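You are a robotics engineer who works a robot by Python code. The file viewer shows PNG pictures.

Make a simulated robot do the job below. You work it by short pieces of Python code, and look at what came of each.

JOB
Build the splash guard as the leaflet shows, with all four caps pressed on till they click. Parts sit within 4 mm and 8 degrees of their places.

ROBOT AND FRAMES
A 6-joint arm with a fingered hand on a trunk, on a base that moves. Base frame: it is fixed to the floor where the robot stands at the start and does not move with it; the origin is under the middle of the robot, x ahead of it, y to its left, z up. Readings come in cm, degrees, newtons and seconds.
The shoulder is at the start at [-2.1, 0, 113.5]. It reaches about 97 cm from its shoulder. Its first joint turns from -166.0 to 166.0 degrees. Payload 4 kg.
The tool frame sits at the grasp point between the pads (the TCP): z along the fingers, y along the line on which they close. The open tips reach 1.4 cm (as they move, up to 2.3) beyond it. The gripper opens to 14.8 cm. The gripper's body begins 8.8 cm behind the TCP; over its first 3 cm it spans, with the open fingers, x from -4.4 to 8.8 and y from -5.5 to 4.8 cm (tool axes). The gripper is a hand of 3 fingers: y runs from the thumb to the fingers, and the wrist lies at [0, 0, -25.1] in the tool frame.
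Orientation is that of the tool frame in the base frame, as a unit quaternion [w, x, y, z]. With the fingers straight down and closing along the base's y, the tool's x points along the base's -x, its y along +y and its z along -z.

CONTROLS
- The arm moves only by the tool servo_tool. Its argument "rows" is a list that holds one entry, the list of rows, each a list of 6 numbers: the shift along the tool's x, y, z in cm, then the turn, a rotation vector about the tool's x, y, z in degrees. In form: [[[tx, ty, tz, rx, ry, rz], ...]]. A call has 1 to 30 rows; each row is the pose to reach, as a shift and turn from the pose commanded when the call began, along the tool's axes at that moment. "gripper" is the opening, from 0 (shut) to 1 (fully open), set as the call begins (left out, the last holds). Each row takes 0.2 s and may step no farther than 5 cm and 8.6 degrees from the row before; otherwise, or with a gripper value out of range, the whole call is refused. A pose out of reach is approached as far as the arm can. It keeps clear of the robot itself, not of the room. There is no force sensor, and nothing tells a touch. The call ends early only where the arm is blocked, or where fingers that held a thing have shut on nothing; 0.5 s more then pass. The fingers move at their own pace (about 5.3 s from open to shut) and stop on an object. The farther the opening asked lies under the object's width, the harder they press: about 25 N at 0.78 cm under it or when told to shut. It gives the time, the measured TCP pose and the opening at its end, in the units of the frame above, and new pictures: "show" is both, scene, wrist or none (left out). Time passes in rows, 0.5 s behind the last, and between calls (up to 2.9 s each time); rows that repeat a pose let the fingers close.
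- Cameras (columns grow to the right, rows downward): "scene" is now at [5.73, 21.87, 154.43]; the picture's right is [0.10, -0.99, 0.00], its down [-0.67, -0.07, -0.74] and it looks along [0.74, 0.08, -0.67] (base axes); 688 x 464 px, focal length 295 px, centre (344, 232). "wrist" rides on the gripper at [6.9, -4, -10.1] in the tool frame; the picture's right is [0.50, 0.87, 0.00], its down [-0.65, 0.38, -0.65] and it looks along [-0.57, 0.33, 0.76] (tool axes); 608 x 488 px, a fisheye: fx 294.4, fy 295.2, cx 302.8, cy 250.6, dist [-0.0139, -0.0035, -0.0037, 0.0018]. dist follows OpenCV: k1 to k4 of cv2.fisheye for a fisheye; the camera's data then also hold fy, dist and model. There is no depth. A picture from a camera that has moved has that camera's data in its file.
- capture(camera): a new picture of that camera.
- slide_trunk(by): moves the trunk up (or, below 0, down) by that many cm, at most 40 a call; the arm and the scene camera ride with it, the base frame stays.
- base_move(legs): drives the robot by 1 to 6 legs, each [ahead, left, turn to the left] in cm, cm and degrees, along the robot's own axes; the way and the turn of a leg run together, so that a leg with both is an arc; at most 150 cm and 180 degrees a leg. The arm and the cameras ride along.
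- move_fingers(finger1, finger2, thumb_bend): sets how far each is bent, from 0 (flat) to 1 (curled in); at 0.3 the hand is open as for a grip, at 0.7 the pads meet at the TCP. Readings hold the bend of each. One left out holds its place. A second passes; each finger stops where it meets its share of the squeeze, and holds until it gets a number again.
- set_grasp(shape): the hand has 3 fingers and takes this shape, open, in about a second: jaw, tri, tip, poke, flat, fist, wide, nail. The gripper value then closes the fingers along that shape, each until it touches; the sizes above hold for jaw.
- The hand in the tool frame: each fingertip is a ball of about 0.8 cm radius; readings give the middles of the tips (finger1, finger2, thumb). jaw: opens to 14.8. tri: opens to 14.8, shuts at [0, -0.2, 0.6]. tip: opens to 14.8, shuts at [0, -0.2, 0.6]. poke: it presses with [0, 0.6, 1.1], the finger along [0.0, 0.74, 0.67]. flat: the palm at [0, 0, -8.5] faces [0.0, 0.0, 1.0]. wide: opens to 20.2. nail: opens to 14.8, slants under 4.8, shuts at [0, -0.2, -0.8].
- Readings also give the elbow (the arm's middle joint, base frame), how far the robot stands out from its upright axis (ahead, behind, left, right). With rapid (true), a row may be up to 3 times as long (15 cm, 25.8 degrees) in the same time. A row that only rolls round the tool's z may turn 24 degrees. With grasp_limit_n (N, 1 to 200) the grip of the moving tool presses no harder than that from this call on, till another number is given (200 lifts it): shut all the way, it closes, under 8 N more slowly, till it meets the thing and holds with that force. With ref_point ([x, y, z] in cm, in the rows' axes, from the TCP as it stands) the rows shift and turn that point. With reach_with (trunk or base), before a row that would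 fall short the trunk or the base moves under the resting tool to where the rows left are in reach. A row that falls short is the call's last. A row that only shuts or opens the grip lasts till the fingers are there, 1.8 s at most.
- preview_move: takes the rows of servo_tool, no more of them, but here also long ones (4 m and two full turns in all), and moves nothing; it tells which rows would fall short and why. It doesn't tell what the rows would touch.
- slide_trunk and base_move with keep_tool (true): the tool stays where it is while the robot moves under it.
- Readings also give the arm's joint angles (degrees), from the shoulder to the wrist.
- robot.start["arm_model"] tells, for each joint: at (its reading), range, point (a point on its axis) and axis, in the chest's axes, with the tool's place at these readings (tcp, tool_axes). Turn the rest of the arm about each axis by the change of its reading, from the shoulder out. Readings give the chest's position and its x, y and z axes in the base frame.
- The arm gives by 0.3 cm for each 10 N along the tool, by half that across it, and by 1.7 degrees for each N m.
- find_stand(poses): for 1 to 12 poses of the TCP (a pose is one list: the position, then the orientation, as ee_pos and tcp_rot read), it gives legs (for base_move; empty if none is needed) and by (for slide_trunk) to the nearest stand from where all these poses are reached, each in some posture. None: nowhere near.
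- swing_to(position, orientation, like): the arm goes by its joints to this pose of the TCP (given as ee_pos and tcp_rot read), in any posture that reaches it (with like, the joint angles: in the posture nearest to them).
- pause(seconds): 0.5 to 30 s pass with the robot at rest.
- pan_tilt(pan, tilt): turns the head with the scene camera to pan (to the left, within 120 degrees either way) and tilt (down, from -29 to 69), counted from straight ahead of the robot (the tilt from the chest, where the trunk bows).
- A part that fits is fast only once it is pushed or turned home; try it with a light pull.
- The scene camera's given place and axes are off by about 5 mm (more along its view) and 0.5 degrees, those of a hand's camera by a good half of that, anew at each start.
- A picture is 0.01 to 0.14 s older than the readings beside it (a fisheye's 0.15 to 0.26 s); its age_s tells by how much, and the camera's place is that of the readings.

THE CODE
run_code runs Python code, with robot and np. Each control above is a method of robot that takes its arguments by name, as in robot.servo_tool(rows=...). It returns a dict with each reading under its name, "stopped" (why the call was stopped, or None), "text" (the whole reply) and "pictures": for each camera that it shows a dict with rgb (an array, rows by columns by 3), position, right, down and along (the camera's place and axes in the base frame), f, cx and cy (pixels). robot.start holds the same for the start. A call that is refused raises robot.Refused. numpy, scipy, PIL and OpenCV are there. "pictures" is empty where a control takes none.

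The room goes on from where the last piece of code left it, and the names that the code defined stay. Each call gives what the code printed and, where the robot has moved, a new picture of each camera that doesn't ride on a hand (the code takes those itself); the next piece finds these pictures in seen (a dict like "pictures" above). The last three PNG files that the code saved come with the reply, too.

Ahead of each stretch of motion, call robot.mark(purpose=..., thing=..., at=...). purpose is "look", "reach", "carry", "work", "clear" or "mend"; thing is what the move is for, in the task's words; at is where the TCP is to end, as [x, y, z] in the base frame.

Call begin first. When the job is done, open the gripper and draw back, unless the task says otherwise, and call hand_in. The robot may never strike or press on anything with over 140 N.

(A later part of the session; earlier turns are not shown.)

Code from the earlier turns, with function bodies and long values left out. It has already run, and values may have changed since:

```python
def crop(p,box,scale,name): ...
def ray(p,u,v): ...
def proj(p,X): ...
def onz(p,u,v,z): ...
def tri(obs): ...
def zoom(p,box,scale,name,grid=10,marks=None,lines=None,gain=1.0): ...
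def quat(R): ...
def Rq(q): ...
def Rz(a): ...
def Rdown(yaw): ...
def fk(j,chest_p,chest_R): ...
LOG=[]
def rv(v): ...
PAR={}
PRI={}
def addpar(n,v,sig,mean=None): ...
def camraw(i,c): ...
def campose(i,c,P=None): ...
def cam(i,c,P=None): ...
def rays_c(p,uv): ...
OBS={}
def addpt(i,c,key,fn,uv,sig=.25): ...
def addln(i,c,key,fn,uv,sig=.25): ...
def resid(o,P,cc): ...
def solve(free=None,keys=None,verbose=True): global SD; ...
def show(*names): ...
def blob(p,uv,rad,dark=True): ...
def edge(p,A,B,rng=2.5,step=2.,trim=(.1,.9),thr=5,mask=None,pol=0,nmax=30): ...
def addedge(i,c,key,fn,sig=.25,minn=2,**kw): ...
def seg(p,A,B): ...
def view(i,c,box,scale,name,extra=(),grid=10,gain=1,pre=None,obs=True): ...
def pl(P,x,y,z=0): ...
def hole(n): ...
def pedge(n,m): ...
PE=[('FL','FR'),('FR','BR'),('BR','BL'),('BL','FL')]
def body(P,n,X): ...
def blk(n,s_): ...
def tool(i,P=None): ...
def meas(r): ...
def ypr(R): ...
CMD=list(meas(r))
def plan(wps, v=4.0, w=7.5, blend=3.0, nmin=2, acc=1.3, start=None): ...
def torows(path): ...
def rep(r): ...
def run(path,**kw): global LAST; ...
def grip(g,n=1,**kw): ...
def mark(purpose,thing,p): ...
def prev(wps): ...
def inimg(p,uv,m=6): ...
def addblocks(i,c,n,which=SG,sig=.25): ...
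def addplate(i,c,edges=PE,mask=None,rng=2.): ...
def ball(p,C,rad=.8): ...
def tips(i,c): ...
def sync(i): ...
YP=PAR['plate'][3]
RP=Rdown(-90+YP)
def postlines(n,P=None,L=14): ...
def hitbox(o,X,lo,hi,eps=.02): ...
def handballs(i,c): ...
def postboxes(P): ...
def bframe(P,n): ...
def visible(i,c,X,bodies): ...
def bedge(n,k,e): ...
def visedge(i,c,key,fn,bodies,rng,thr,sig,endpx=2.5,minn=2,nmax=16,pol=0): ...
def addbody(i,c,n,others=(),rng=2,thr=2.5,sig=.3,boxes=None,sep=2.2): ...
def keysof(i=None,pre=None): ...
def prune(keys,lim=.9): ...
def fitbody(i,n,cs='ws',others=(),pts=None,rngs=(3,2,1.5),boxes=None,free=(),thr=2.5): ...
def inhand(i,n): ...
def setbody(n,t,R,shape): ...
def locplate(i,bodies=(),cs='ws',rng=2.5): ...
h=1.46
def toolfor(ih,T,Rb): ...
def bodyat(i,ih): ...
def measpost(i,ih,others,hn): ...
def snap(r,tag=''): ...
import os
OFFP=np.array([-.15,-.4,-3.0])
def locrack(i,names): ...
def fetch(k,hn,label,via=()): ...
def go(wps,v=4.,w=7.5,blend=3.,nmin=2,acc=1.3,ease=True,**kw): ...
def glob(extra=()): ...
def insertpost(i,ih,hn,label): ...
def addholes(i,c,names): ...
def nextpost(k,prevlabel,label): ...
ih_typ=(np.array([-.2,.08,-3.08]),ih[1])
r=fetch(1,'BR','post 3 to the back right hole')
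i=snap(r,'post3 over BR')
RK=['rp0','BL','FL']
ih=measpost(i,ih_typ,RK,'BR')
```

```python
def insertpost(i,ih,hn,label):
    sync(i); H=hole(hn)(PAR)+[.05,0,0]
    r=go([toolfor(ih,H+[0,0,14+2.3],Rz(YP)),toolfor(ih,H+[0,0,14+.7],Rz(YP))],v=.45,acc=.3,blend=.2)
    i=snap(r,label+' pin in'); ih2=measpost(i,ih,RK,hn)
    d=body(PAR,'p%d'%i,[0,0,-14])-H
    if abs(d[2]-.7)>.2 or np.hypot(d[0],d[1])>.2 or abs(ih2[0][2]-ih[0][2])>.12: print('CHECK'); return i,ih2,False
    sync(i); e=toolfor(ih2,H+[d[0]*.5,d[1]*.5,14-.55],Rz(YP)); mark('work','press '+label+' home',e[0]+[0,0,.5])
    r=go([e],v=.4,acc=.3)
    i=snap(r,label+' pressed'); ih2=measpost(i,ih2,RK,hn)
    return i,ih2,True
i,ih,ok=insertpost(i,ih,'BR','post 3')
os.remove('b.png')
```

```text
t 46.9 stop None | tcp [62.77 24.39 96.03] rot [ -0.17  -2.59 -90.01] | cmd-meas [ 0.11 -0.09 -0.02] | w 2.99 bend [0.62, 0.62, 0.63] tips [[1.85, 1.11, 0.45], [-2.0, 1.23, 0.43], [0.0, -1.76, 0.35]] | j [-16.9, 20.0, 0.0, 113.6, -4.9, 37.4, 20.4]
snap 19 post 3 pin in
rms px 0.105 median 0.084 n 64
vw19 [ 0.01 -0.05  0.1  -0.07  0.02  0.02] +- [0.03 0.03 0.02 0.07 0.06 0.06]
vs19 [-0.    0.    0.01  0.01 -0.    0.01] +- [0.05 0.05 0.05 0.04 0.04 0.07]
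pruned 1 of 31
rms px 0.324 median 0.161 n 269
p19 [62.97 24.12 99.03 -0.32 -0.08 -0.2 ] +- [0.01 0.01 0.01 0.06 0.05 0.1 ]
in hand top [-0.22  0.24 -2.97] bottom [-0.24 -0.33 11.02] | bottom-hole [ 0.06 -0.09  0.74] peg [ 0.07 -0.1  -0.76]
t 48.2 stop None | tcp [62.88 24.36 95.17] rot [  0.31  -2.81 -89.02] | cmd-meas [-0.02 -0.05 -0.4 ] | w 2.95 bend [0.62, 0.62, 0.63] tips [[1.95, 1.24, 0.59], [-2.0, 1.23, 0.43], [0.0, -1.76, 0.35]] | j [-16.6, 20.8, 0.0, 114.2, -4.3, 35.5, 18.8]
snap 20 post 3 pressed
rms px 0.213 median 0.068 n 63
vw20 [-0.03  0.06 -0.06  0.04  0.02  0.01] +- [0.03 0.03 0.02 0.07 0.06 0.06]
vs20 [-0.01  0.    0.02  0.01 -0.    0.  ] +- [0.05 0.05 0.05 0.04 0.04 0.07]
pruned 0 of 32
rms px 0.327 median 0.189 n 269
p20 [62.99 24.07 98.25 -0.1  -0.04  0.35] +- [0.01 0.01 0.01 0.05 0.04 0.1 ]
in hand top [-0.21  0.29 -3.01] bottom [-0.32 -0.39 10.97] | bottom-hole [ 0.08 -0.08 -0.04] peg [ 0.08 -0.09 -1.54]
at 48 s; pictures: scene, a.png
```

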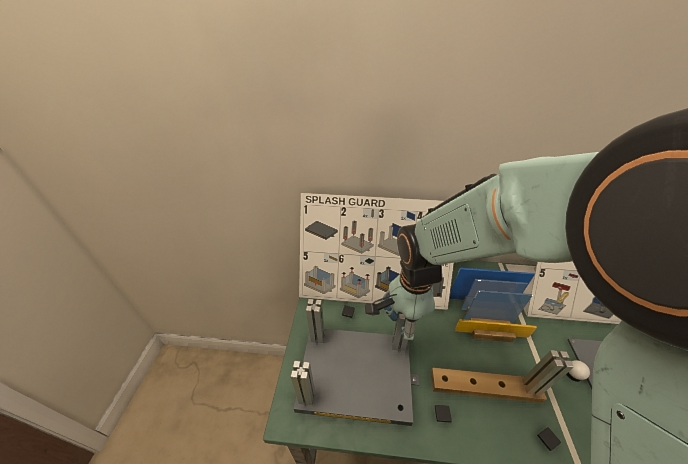

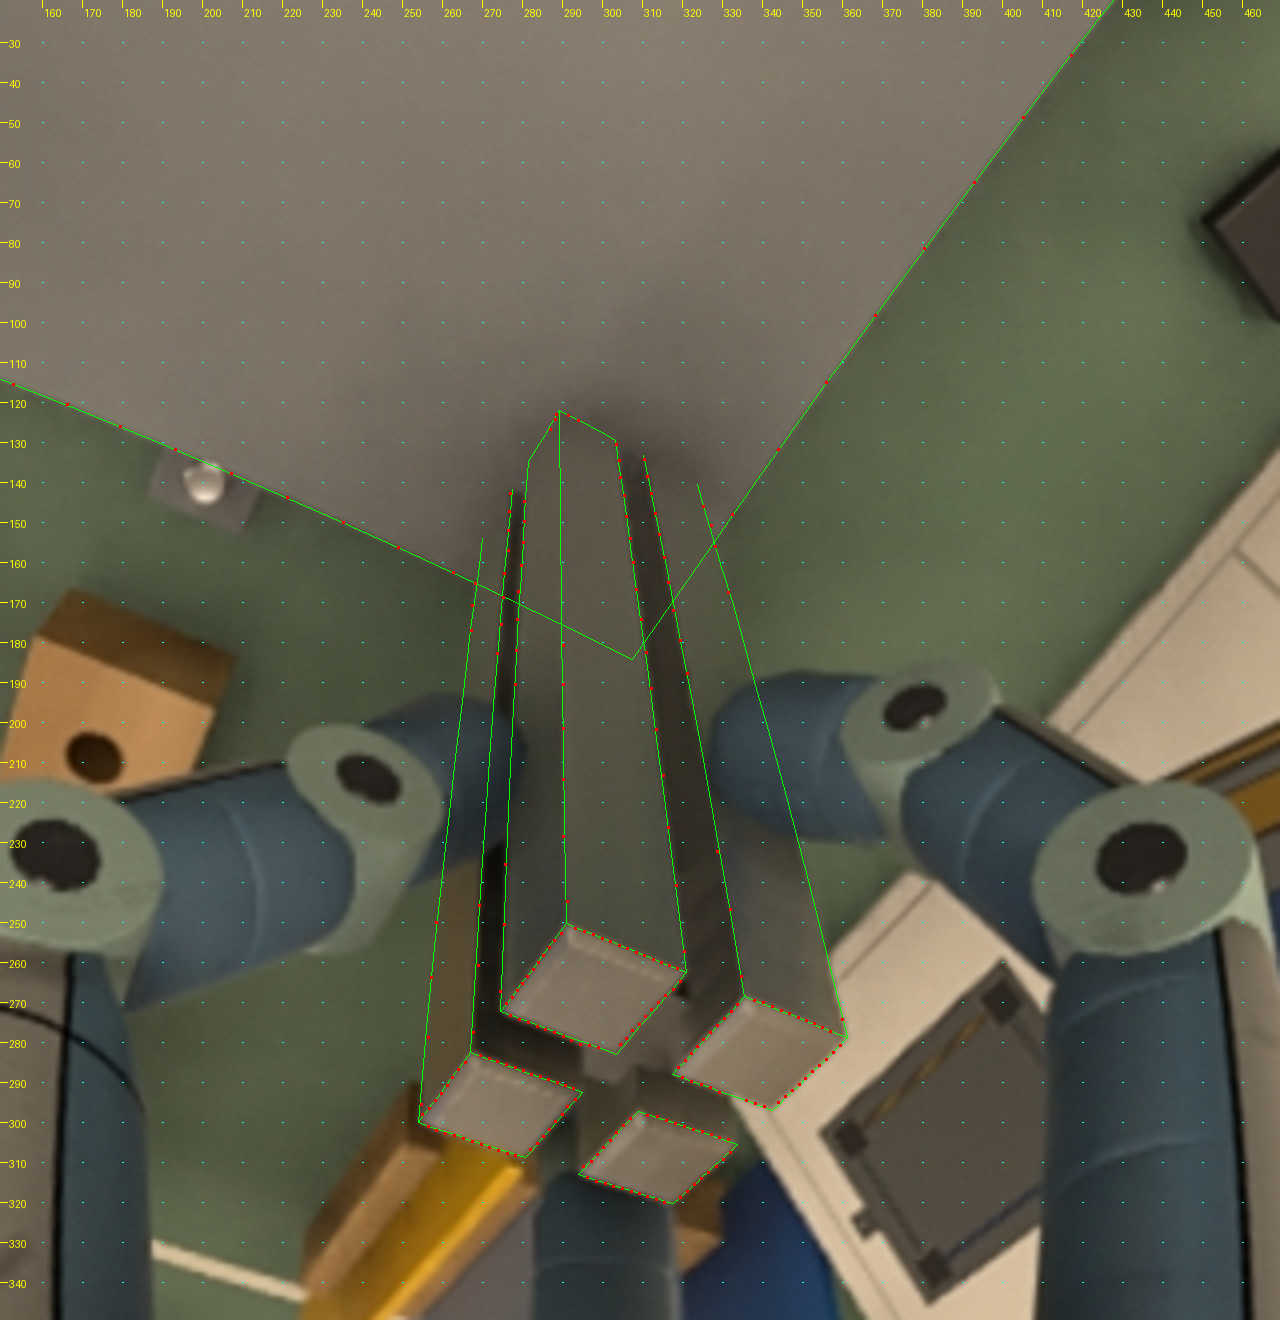

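```python
setbody('BR',hole('BR')(PAR)+[0,0,14],Rz(YP),postboxes)
r=nextpost(0,'post 3','post 4')
ih_typ=inhand(18,'p18'); ih_typ=(ih_typ[0]+[0,0,-.1],ih_typ[1])
r=fetch(0,'FR','post 4 to the front right hole')
i=snap(r,'post4 over FR'); RK=['BR','BL','FL']
ih=measpost(i,ih_typ,RK,'FR')
```

```text
t 49.3 stop None | tcp [62.89 24.35 95.16] rot [  0.31  -2.81 -88.95] | cmd-meas [-0.03 -0.04  0.11] | w 5.4 bend [0.55, 0.55, 0.56] tips [[3.12, 1.84, 0.64], [-2.98, 1.74, 0.66], [0.01, -3.43, 0.62]] | j [-16.6, 20.7, 0.0, 114.3, -4.3, 35.6, 18.7]
t 53.1 stop None | tcp [56.68 -4.57 95.17] rot [  0.28  -0.36 -89.11] | cmd-meas [-0.14 -0.01  0.12] | w 5.44 bend [0.55, 0.55, 0.55] tips [[2.99, 1.72, 0.57], [-2.98, 1.74, 0.66], [-0.03, -3.52, 0.56]] | j [23.8, 17.4, 0.0, 120.9, 5.5, 35.2, -29.1]
t 54.8 stop None | tcp [56.69 -4.57 95.15] rot [  0.12  -0.34 -89.11] | cmd-meas [-0.15 -0.    0.14] | w 3.42 bend [0.62, 0.63, 0.61] tips [[1.98, 0.98, 0.51], [-1.98, 1.0, 0.51], [0.01, -2.1, 0.31]] | j [23.8, 17.5, 0.0, 121.0, 5.5, 35.1, -29.1]
t 58.3 stop None | tcp [48.72 24.1  97.96] rot [ -0.03  -2.78 -89.76] | cmd-meas [0.11 0.08 0.25] | w 3.34 bend [0.62, 0.63, 0.62] tips [[1.98, 1.07, 0.5], [-1.91, 1.16, 0.51], [0.03, -2.05, 0.39]] | j [-24.1, 2.5, 0.0, 137.8, -7.7, 30.9, 29.9]
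snap 21 post4 over FR
rms px 0.28 median 0.109 n 25
vw21 [-0.03 -0.   -0.03 -0.02  0.06  0.02] +- [0.04 0.05 0.04 0.08 0.06 0.08]
vs21 [-0.    0.01  0.    0.05  0.    0.  ] +- [0.05 0.05 0.05 0.05 0.04 0.07]
pruned 2 of 31
rms px 0.336 median 0.173 n 265
p21 [ 48.79  24.08 101.25  -0.24  -0.39   0.22] +- [0.01 0.01 0.01 0.04 0.03 0.1 ]
in hand top [-0.18  0.06 -3.27] bottom [-0.26 -0.52 10.71] | bottom-hole [-0.04  0.01  2.95] peg [-0.03  0.    1.45]
at 58 s; pictures: scene, a.png, b.png
```

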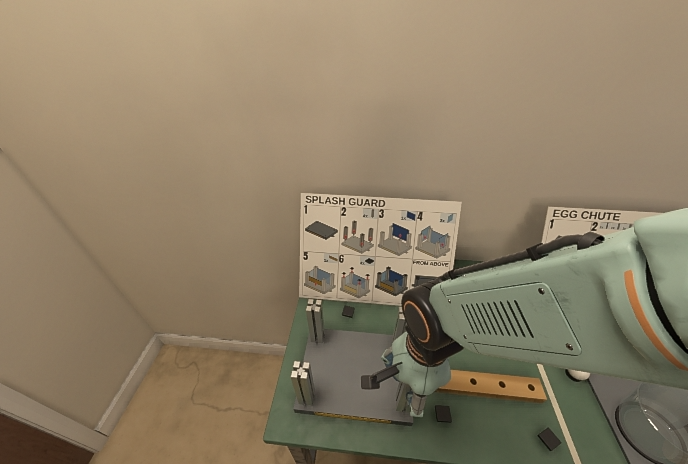

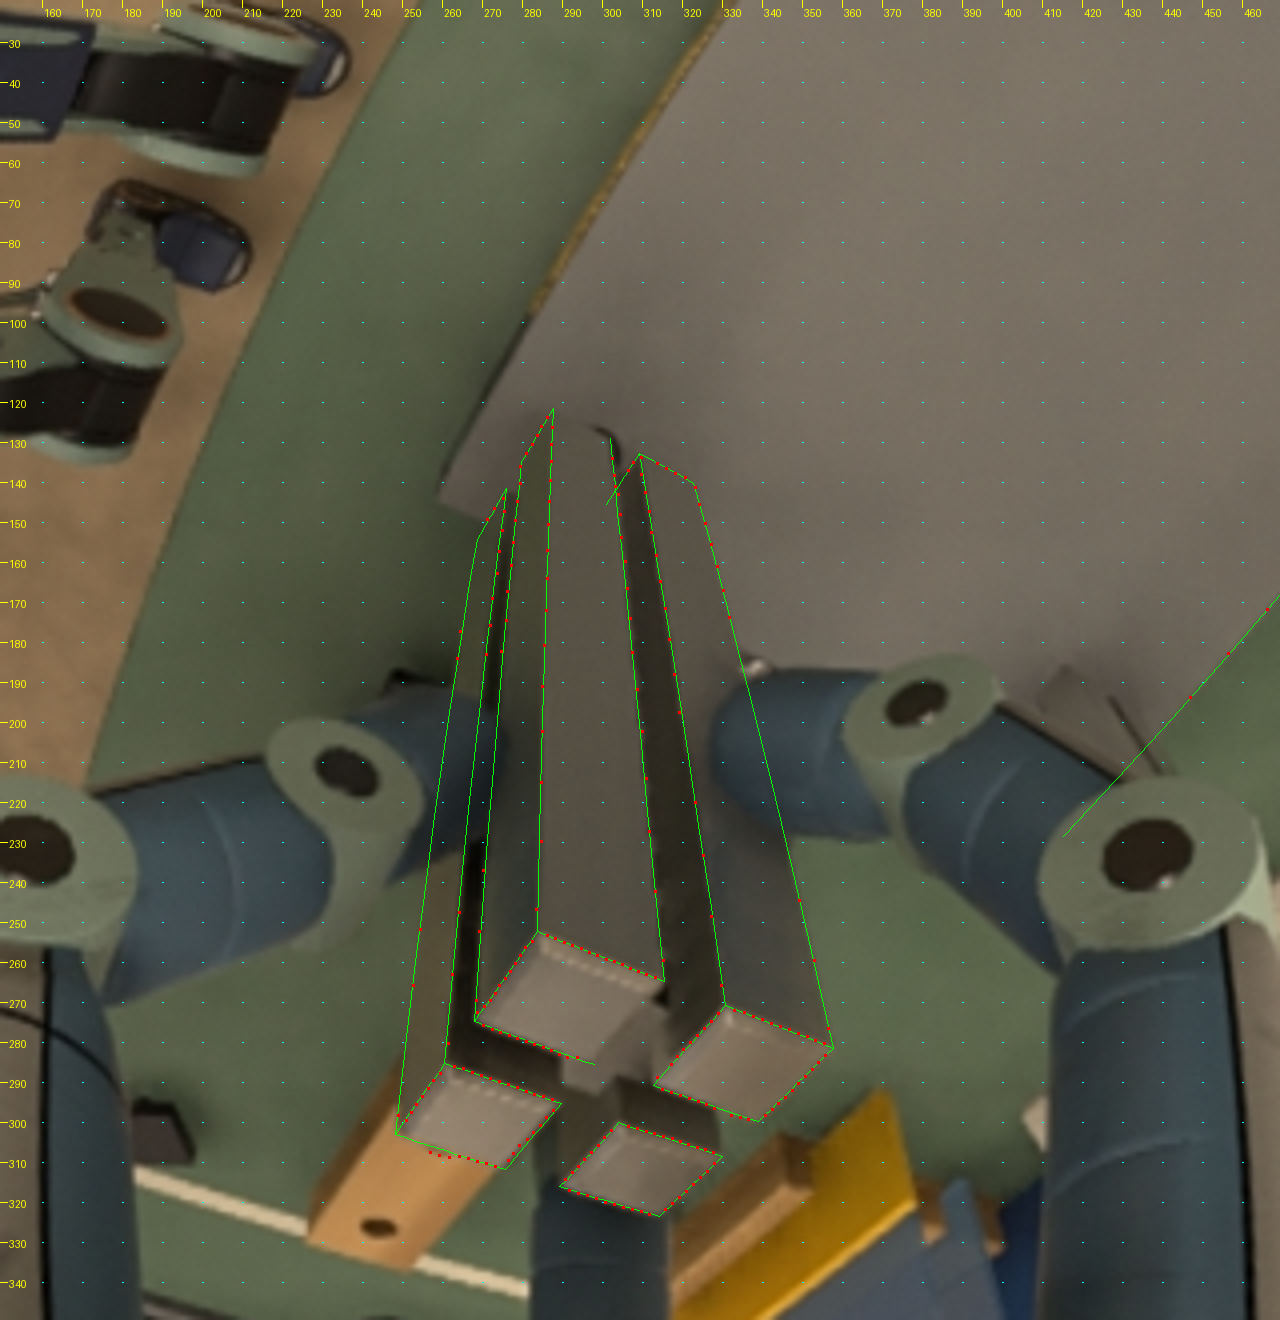

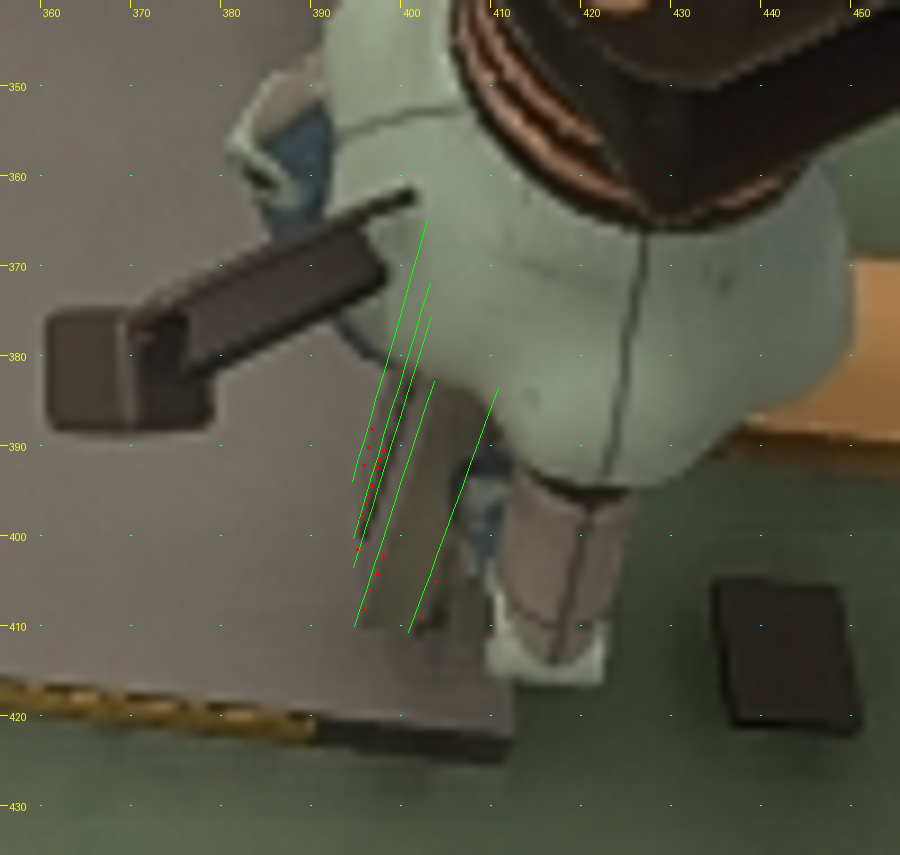

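```python
def circ(C,rad): 
    P=C+rad*np.array([[np.cos(a),np.sin(a),0] for a in np.linspace(0,2*np.pi,25)]); return [(P[k],P[k+1]) for k in range(24)]
view(i,'w',(245,95,345,195),12,'a.png',extra=circ(hole('FR')(PAR),.6)+[pedge(*e)(PAR) for e in PE],obs=False,gain=1.5)
view(5,'w',(400,55,450,120),12,'b.png',extra=circ(hole('BR')(PAR),.6)+[pedge(*e)(PAR) for e in PE],obs=False,gain=1.5)
```

```text
at 58 s; pictures: a.png, b.png
```

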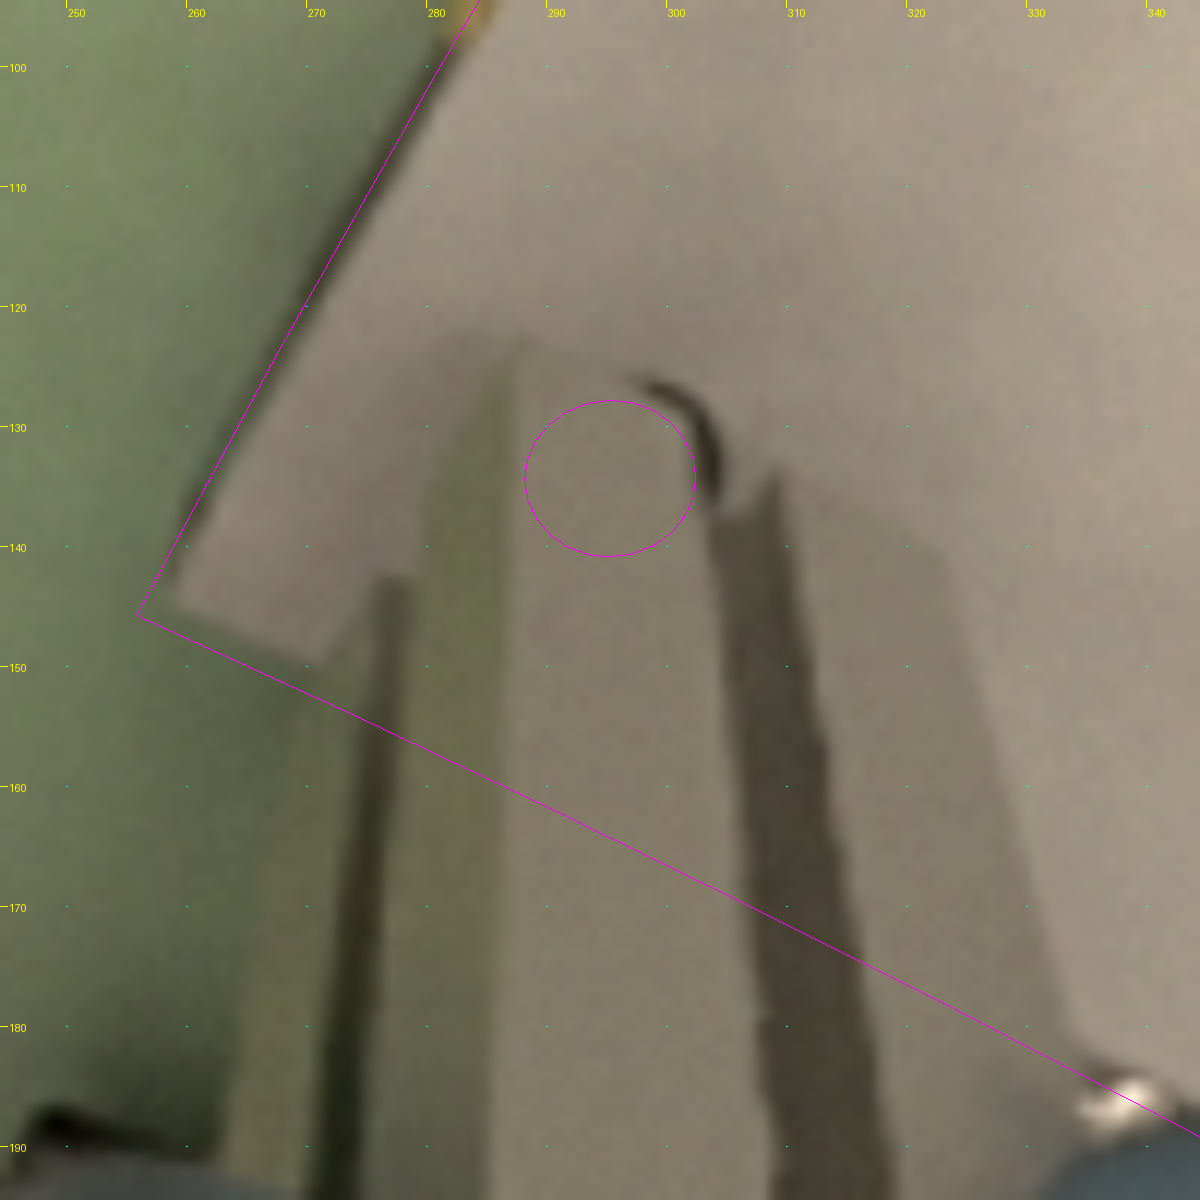

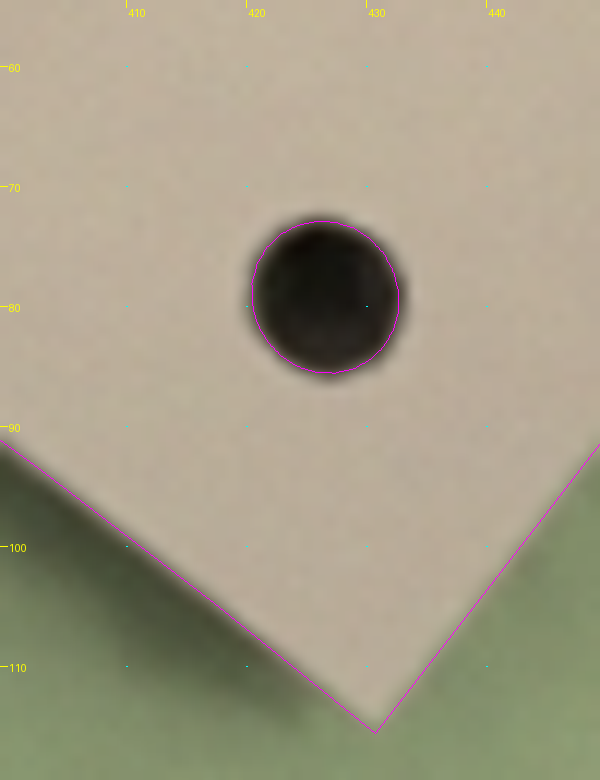

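```python
def sub(fn,t0,t1):
    def f(P): A,B=fn(P); return np.array([A+t0*(B-A),A+t1*(B-A)])
    return f
_loc0=locplate
def locplate(i,bodies=(),cs='ws',rng=2.5):
    _loc0(i,bodies,cs,rng)
    if 'w' in cs:
        for key,fn in dict(pea=sub(pedge('FL','FR'),.85,1),peb=sub(pedge('FL','FR'),0,.15),pec=sub(pedge('FR','BR'),0,.06)).items():
            visedge(i,'w',key,fn,bodies,rng,2.5,.25,endpx=2.5,minn=3,pol=-1)
A,B=pedge('FL','FR')(PAR); q=proj(cam(i,'w'),[A*.1+B*.9,B]); t_=q[1]-q[0]; print('normal',[-t_[1],t_[0]])
ih=measpost(i,ih,RK,'FR'); print([ (k,len(OBS[k]['uv'])) for k in keysof(i,'pe')], proj(cam(i,'w'),B))
if np.linalg.norm(proj(cam(i,'w'),B)-[258.5,144.8])<.9:
    i,ih,ok=insertpost(i,ih,'FR','post 4')
os.remove('b.png')
```

```text
normal [np.float64(-24.272323307679386), np.float64(-13.107952962188733)]
rms px 0.467 median 0.185 n 309
vw21 [-0.02  0.01 -0.03 -0.07  0.08 -0.01] +- [0.01 0.01 0.01 0.04 0.02 0.05]
vs21 [ 0.01  0.03 -0.02  0.07  0.    0.  ] +- [0.05 0.04 0.05 0.05 0.04 0.07]
pruned 2 of 30
rms px 0.334 median 0.173 n 269
p21 [ 48.79  24.08 101.25  -0.27  -0.36   0.2 ] +- [0.01 0.01 0.01 0.04 0.03 0.1 ]
in hand top [-0.18  0.06 -3.27] bottom [-0.25 -0.52 10.71] | bottom-hole [-0.05  0.    2.96] peg [-0.04 -0.    1.46]
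[((21, 'w', 'peBRBL'), 10), ((21, 's', 'peBRBL'), 9), ((21, 's', 'peBLFL'), 6), ((21, 'w', 'pea'), 16), ((21, 'w', 'pec'), 3)] [256.04 145.72]
at 58 s; pictures: a.png
```

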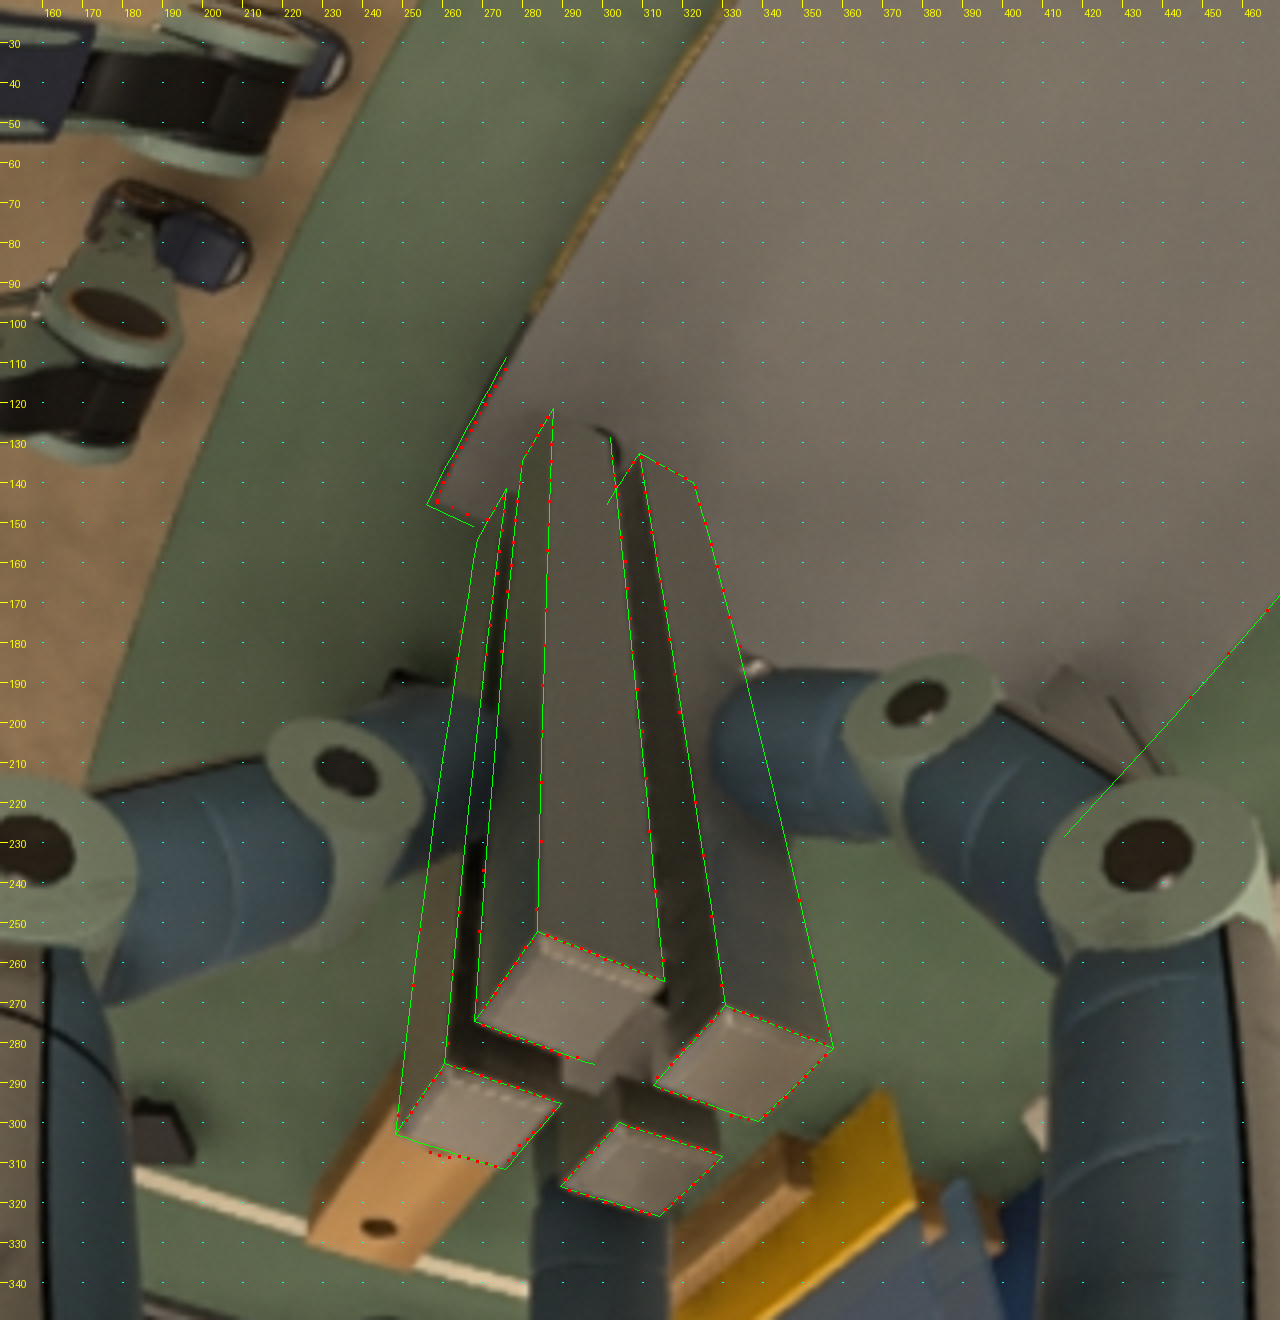

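```python
_mp0=measpost
def loosen(i): campose(i,'w'); campose(i,'s'); PRI['vw%d'%i]=(np.zeros(6),np.array([.08,.08,.08,.12,.12,.12]))
def measpost(i,ih,others,hn):
    for k in keysof(i): OBS.pop(k)
    loosen(i); return _mp0(i,ih,others,hn)
ih=measpost(i,ih,RK,'FR'); print([ (k,len(OBS[k]['uv'])) for k in keysof(i,'pe')], proj(cam(i,'w'),B))
if np.linalg.norm(proj(cam(i,'w'),B)-[258.5,144.8])<.9:
    i,ih,ok=insertpost(i,ih,'FR','post 4')
os.remove('b.png')
```

```text
rms px 0.182 median 0.094 n 43
vw21 [-0.13 -0.1   0.09 -0.13  0.07 -0.06] +- [0.04 0.05 0.05 0.09 0.09 0.1 ]
vs21 [-0.    0.01  0.    0.02  0.01  0.01] +- [0.05 0.05 0.05 0.05 0.04 0.07]
pruned 2 of 30
rms px 0.311 median 0.168 n 267
p21 [ 48.68  23.96 101.37  -0.33  -0.38   0.14] +- [0.01 0.01 0.01 0.04 0.03 0.1 ]
in hand top [-0.18  0.05 -3.28] bottom [-0.25 -0.52 10.71] | bottom-hole [-0.15 -0.13  3.08] peg [-0.14 -0.14  1.58]
[((21, 'w', 'peBRBL'), 10), ((21, 's', 'peBRBL'), 9), ((21, 's', 'peBLFL'), 5), ((21, 'w', 'pea'), 16), ((21, 'w', 'pec'), 3)] [258.   144.41]
t 60.0 stop None | tcp [49.05 24.2  96.32] rot [  0.68  -3.1  -89.27] | cmd-meas [ 0.   0.  -0.6] | w 3.24 bend [0.65, 0.65, 0.63] tips [[1.91, 0.58, 0.39], [-1.85, 0.68, 0.31], [-0.05, -1.17, -0.05]] | j [-23.4, 5.4, 0.0, 138.3, -7.3, 27.1, 28.7]
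snap 22 post 4 pin in
rms px 0.212 median 0.067 n 45
vw22 [ 0.02 -0.03  0.01 -0.03 -0.02 -0.  ] +- [0.04 0.05 0.04 0.09 0.09 0.1 ]
vs22 [ 0.    0.01  0.    0.05 -0.   -0.  ] +- [0.05 0.05 0.05 0.05 0.04 0.07]
pruned 4 of 18
rms px 0.566 median 0.393 n 86
p22 [48.93 24.25 99.54 -1.28 -2.25 -0.05] +- [0.01 0.01 0.02 0.09 0.05 0.19]
in hand top [ 0.13 -0.01 -3.26] bottom [-0.34 -0.18 10.73] | bottom-hole [ 0.56 -0.07  1.27] peg [ 0.61 -0.11 -0.23]
CHECK
at 60 s; pictures: scene, a.png
```

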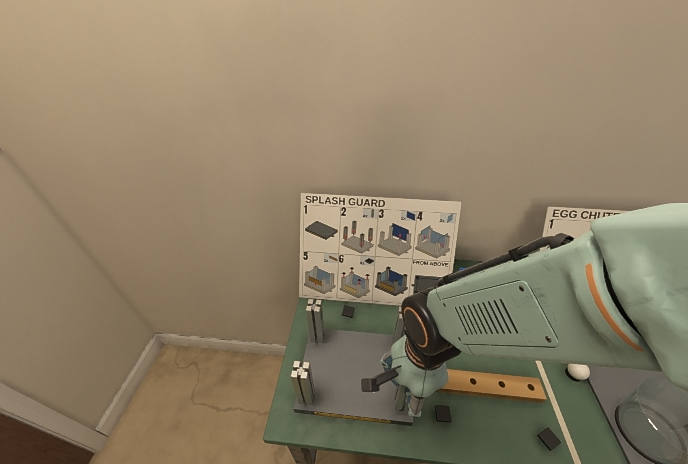

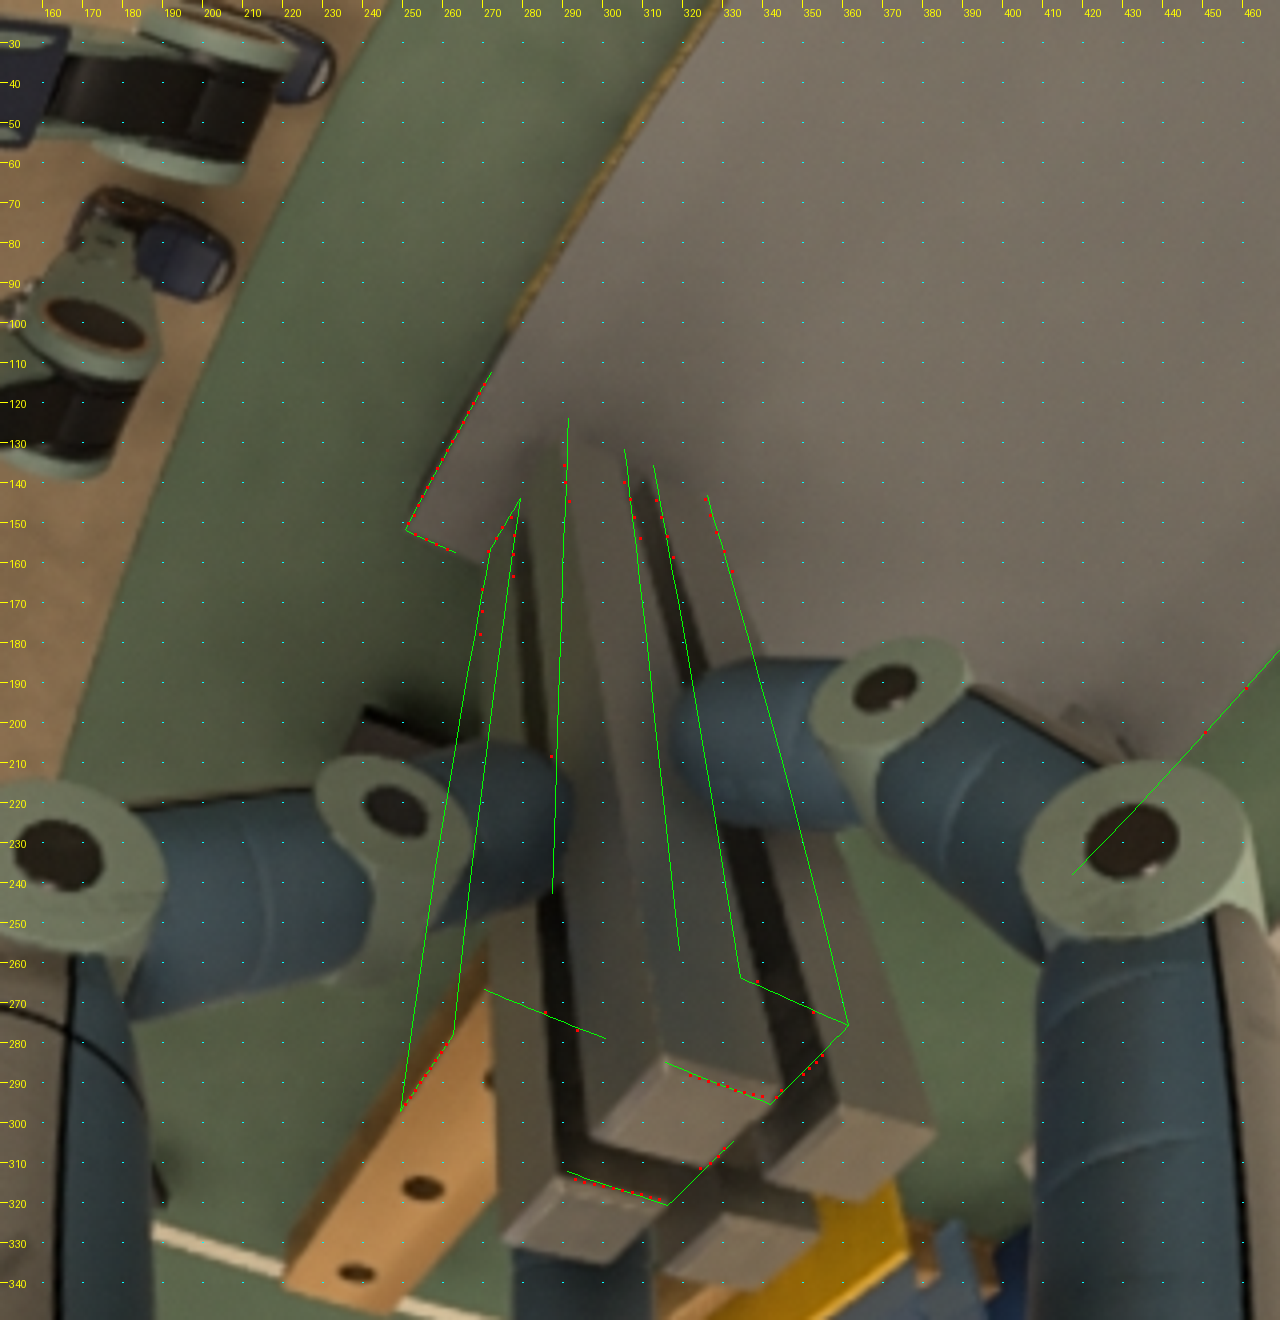

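```python
n='p%d'%i
for k in keysof(i,n): OBS.pop(k)
PRI[n]=(PAR[n].copy(),np.array([3,3,3,20,20,20.]))
fitbody(i,n,others=RK,boxes=range(4),pts=[('w',[-h,h,0],(315.5,283.5)),('w',[h,h,0],(383,303)),('w',[-h,-h,0],(275,329)),('w',[h,-h,0],(337,342.5)),('w',[-h,h,-14],(290,125)),('w',[h,h,-14],(325,142))])
ih=inhand(i,n); print(ih[0],ih[0]+ih[1]@[0,0,-14]); H=hole('FR')(PAR)
for L in(14,15.5,16): print(body(PAR,n,[0,0,-L])-H)
view(i,'w',(200,80,440,360),5,'a.png'); view(i,'s',(360,340,460,435),9,'b.png')
```

```text
rms px 0.343 median 0.159 n 18
pruned 0 of 29
rms px 0.304 median 0.222 n 261
p22 [ 50.08  24.01 100.36  -0.13   3.25   1.71] +- [0.01 0.01 0.01 0.05 0.04 0.11]
[-0.11  1.18 -4.02] [-0.28 -0.34  9.89]
[ 0.36 -0.03  2.09]
[ 0.27 -0.03  0.6 ]
[ 0.25 -0.03  0.1 ]
at 60 s; pictures: a.png, b.png
```

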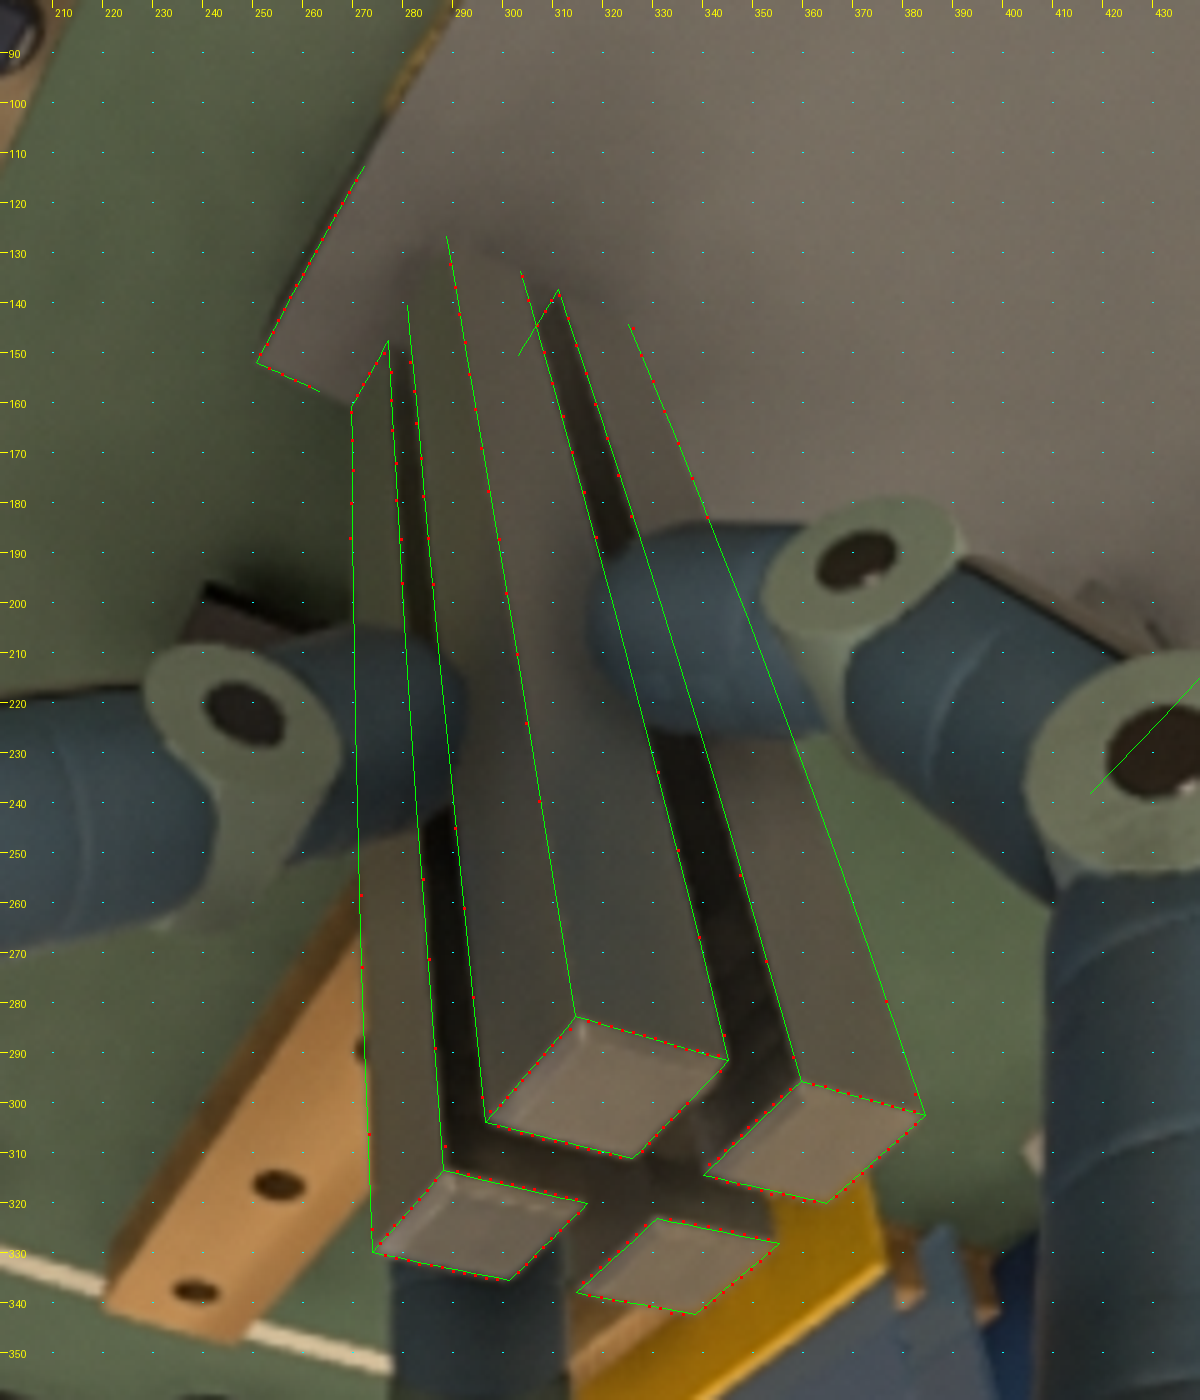

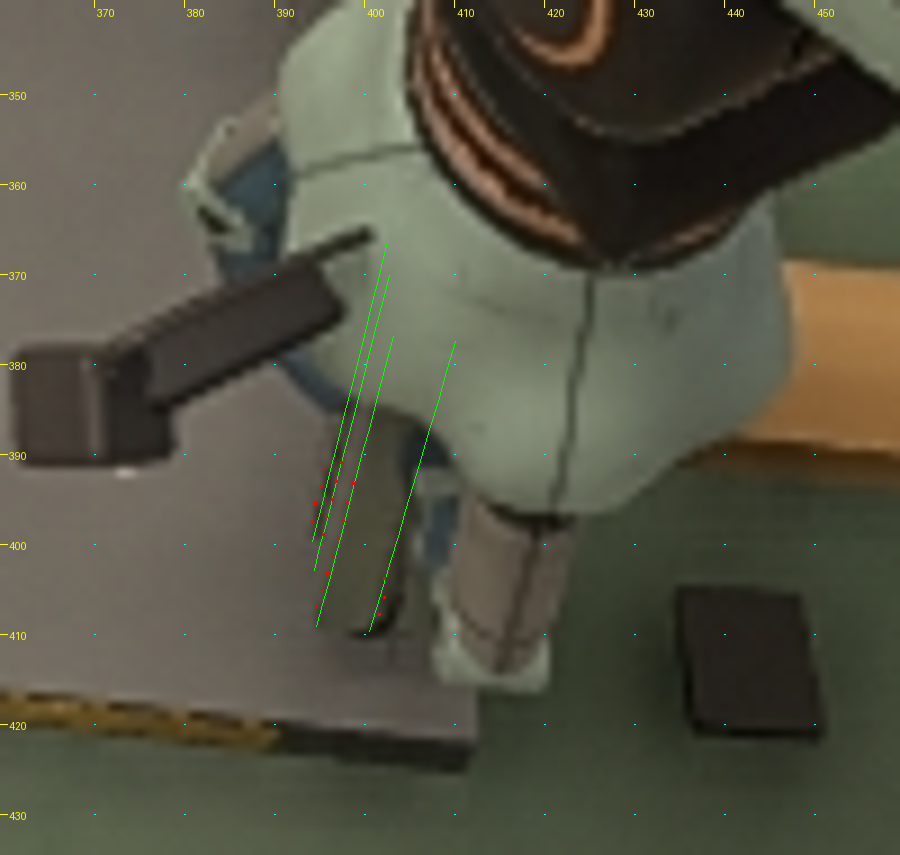

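```python
e=toolfor(ih,H+[0,0,14+2.9],Rz(YP))
mark('mend','post 4 off the rim of its hole',e[0])
r=go([(CMD[0]+[0,0,1.2],None),e],v=.6,acc=.3,blend=.3)
i=snap(r,'post4 lifted'); ih=measpost(i,ih,RK,'FR')
print(tool(i)[0],ypr(tool(i)[1]),CMD[0],ypr(CMD[1])); os.remove('b.png')
```

```text
t 61.6 stop None | tcp [48.12 24.06 97.04] rot [  0.86  -6.57 -90.15] | cmd-meas [0.07 0.12 0.03] | w 3.11 bend [0.64, 0.64, 0.64] tips [[1.91, 0.58, 0.39], [-1.89, 0.75, 0.46], [0.08, -1.18, 0.02]] | j [-25.2, 1.8, 0.0, 142.0, -12.1, 24.0, 35.7]
snap 23 post4 lifted
rms px 0.216 median 0.09 n 47
vw23 [ 0.07 -0.02 -0.19 -0.09  0.14  0.14] +- [0.04 0.05 0.05 0.09 0.09 0.1 ]
vs23 [-0.    0.02  0.    0.05  0.    0.  ] +- [0.05 0.05 0.05 0.05 0.04 0.07]
pruned 0 of 29
rms px 0.313 median 0.221 n 254
p23 [ 48.86  23.87 100.95   0.64  -0.73   0.48] +- [0.01 0.01 0.01 0.04 0.03 0.1 ]
in hand top [-0.17  1.1  -3.87] bottom [-0.23 -0.26 10.06] | bottom-hole [0.12 0.02 2.66] peg [0.14 0.04 1.16]
[48.19 24.1  96.98] [  0.87  -6.33 -90.03] [48.19 24.18 97.07] [  0.65  -6.21 -90.42]
at 62 s; pictures: scene, a.png
```

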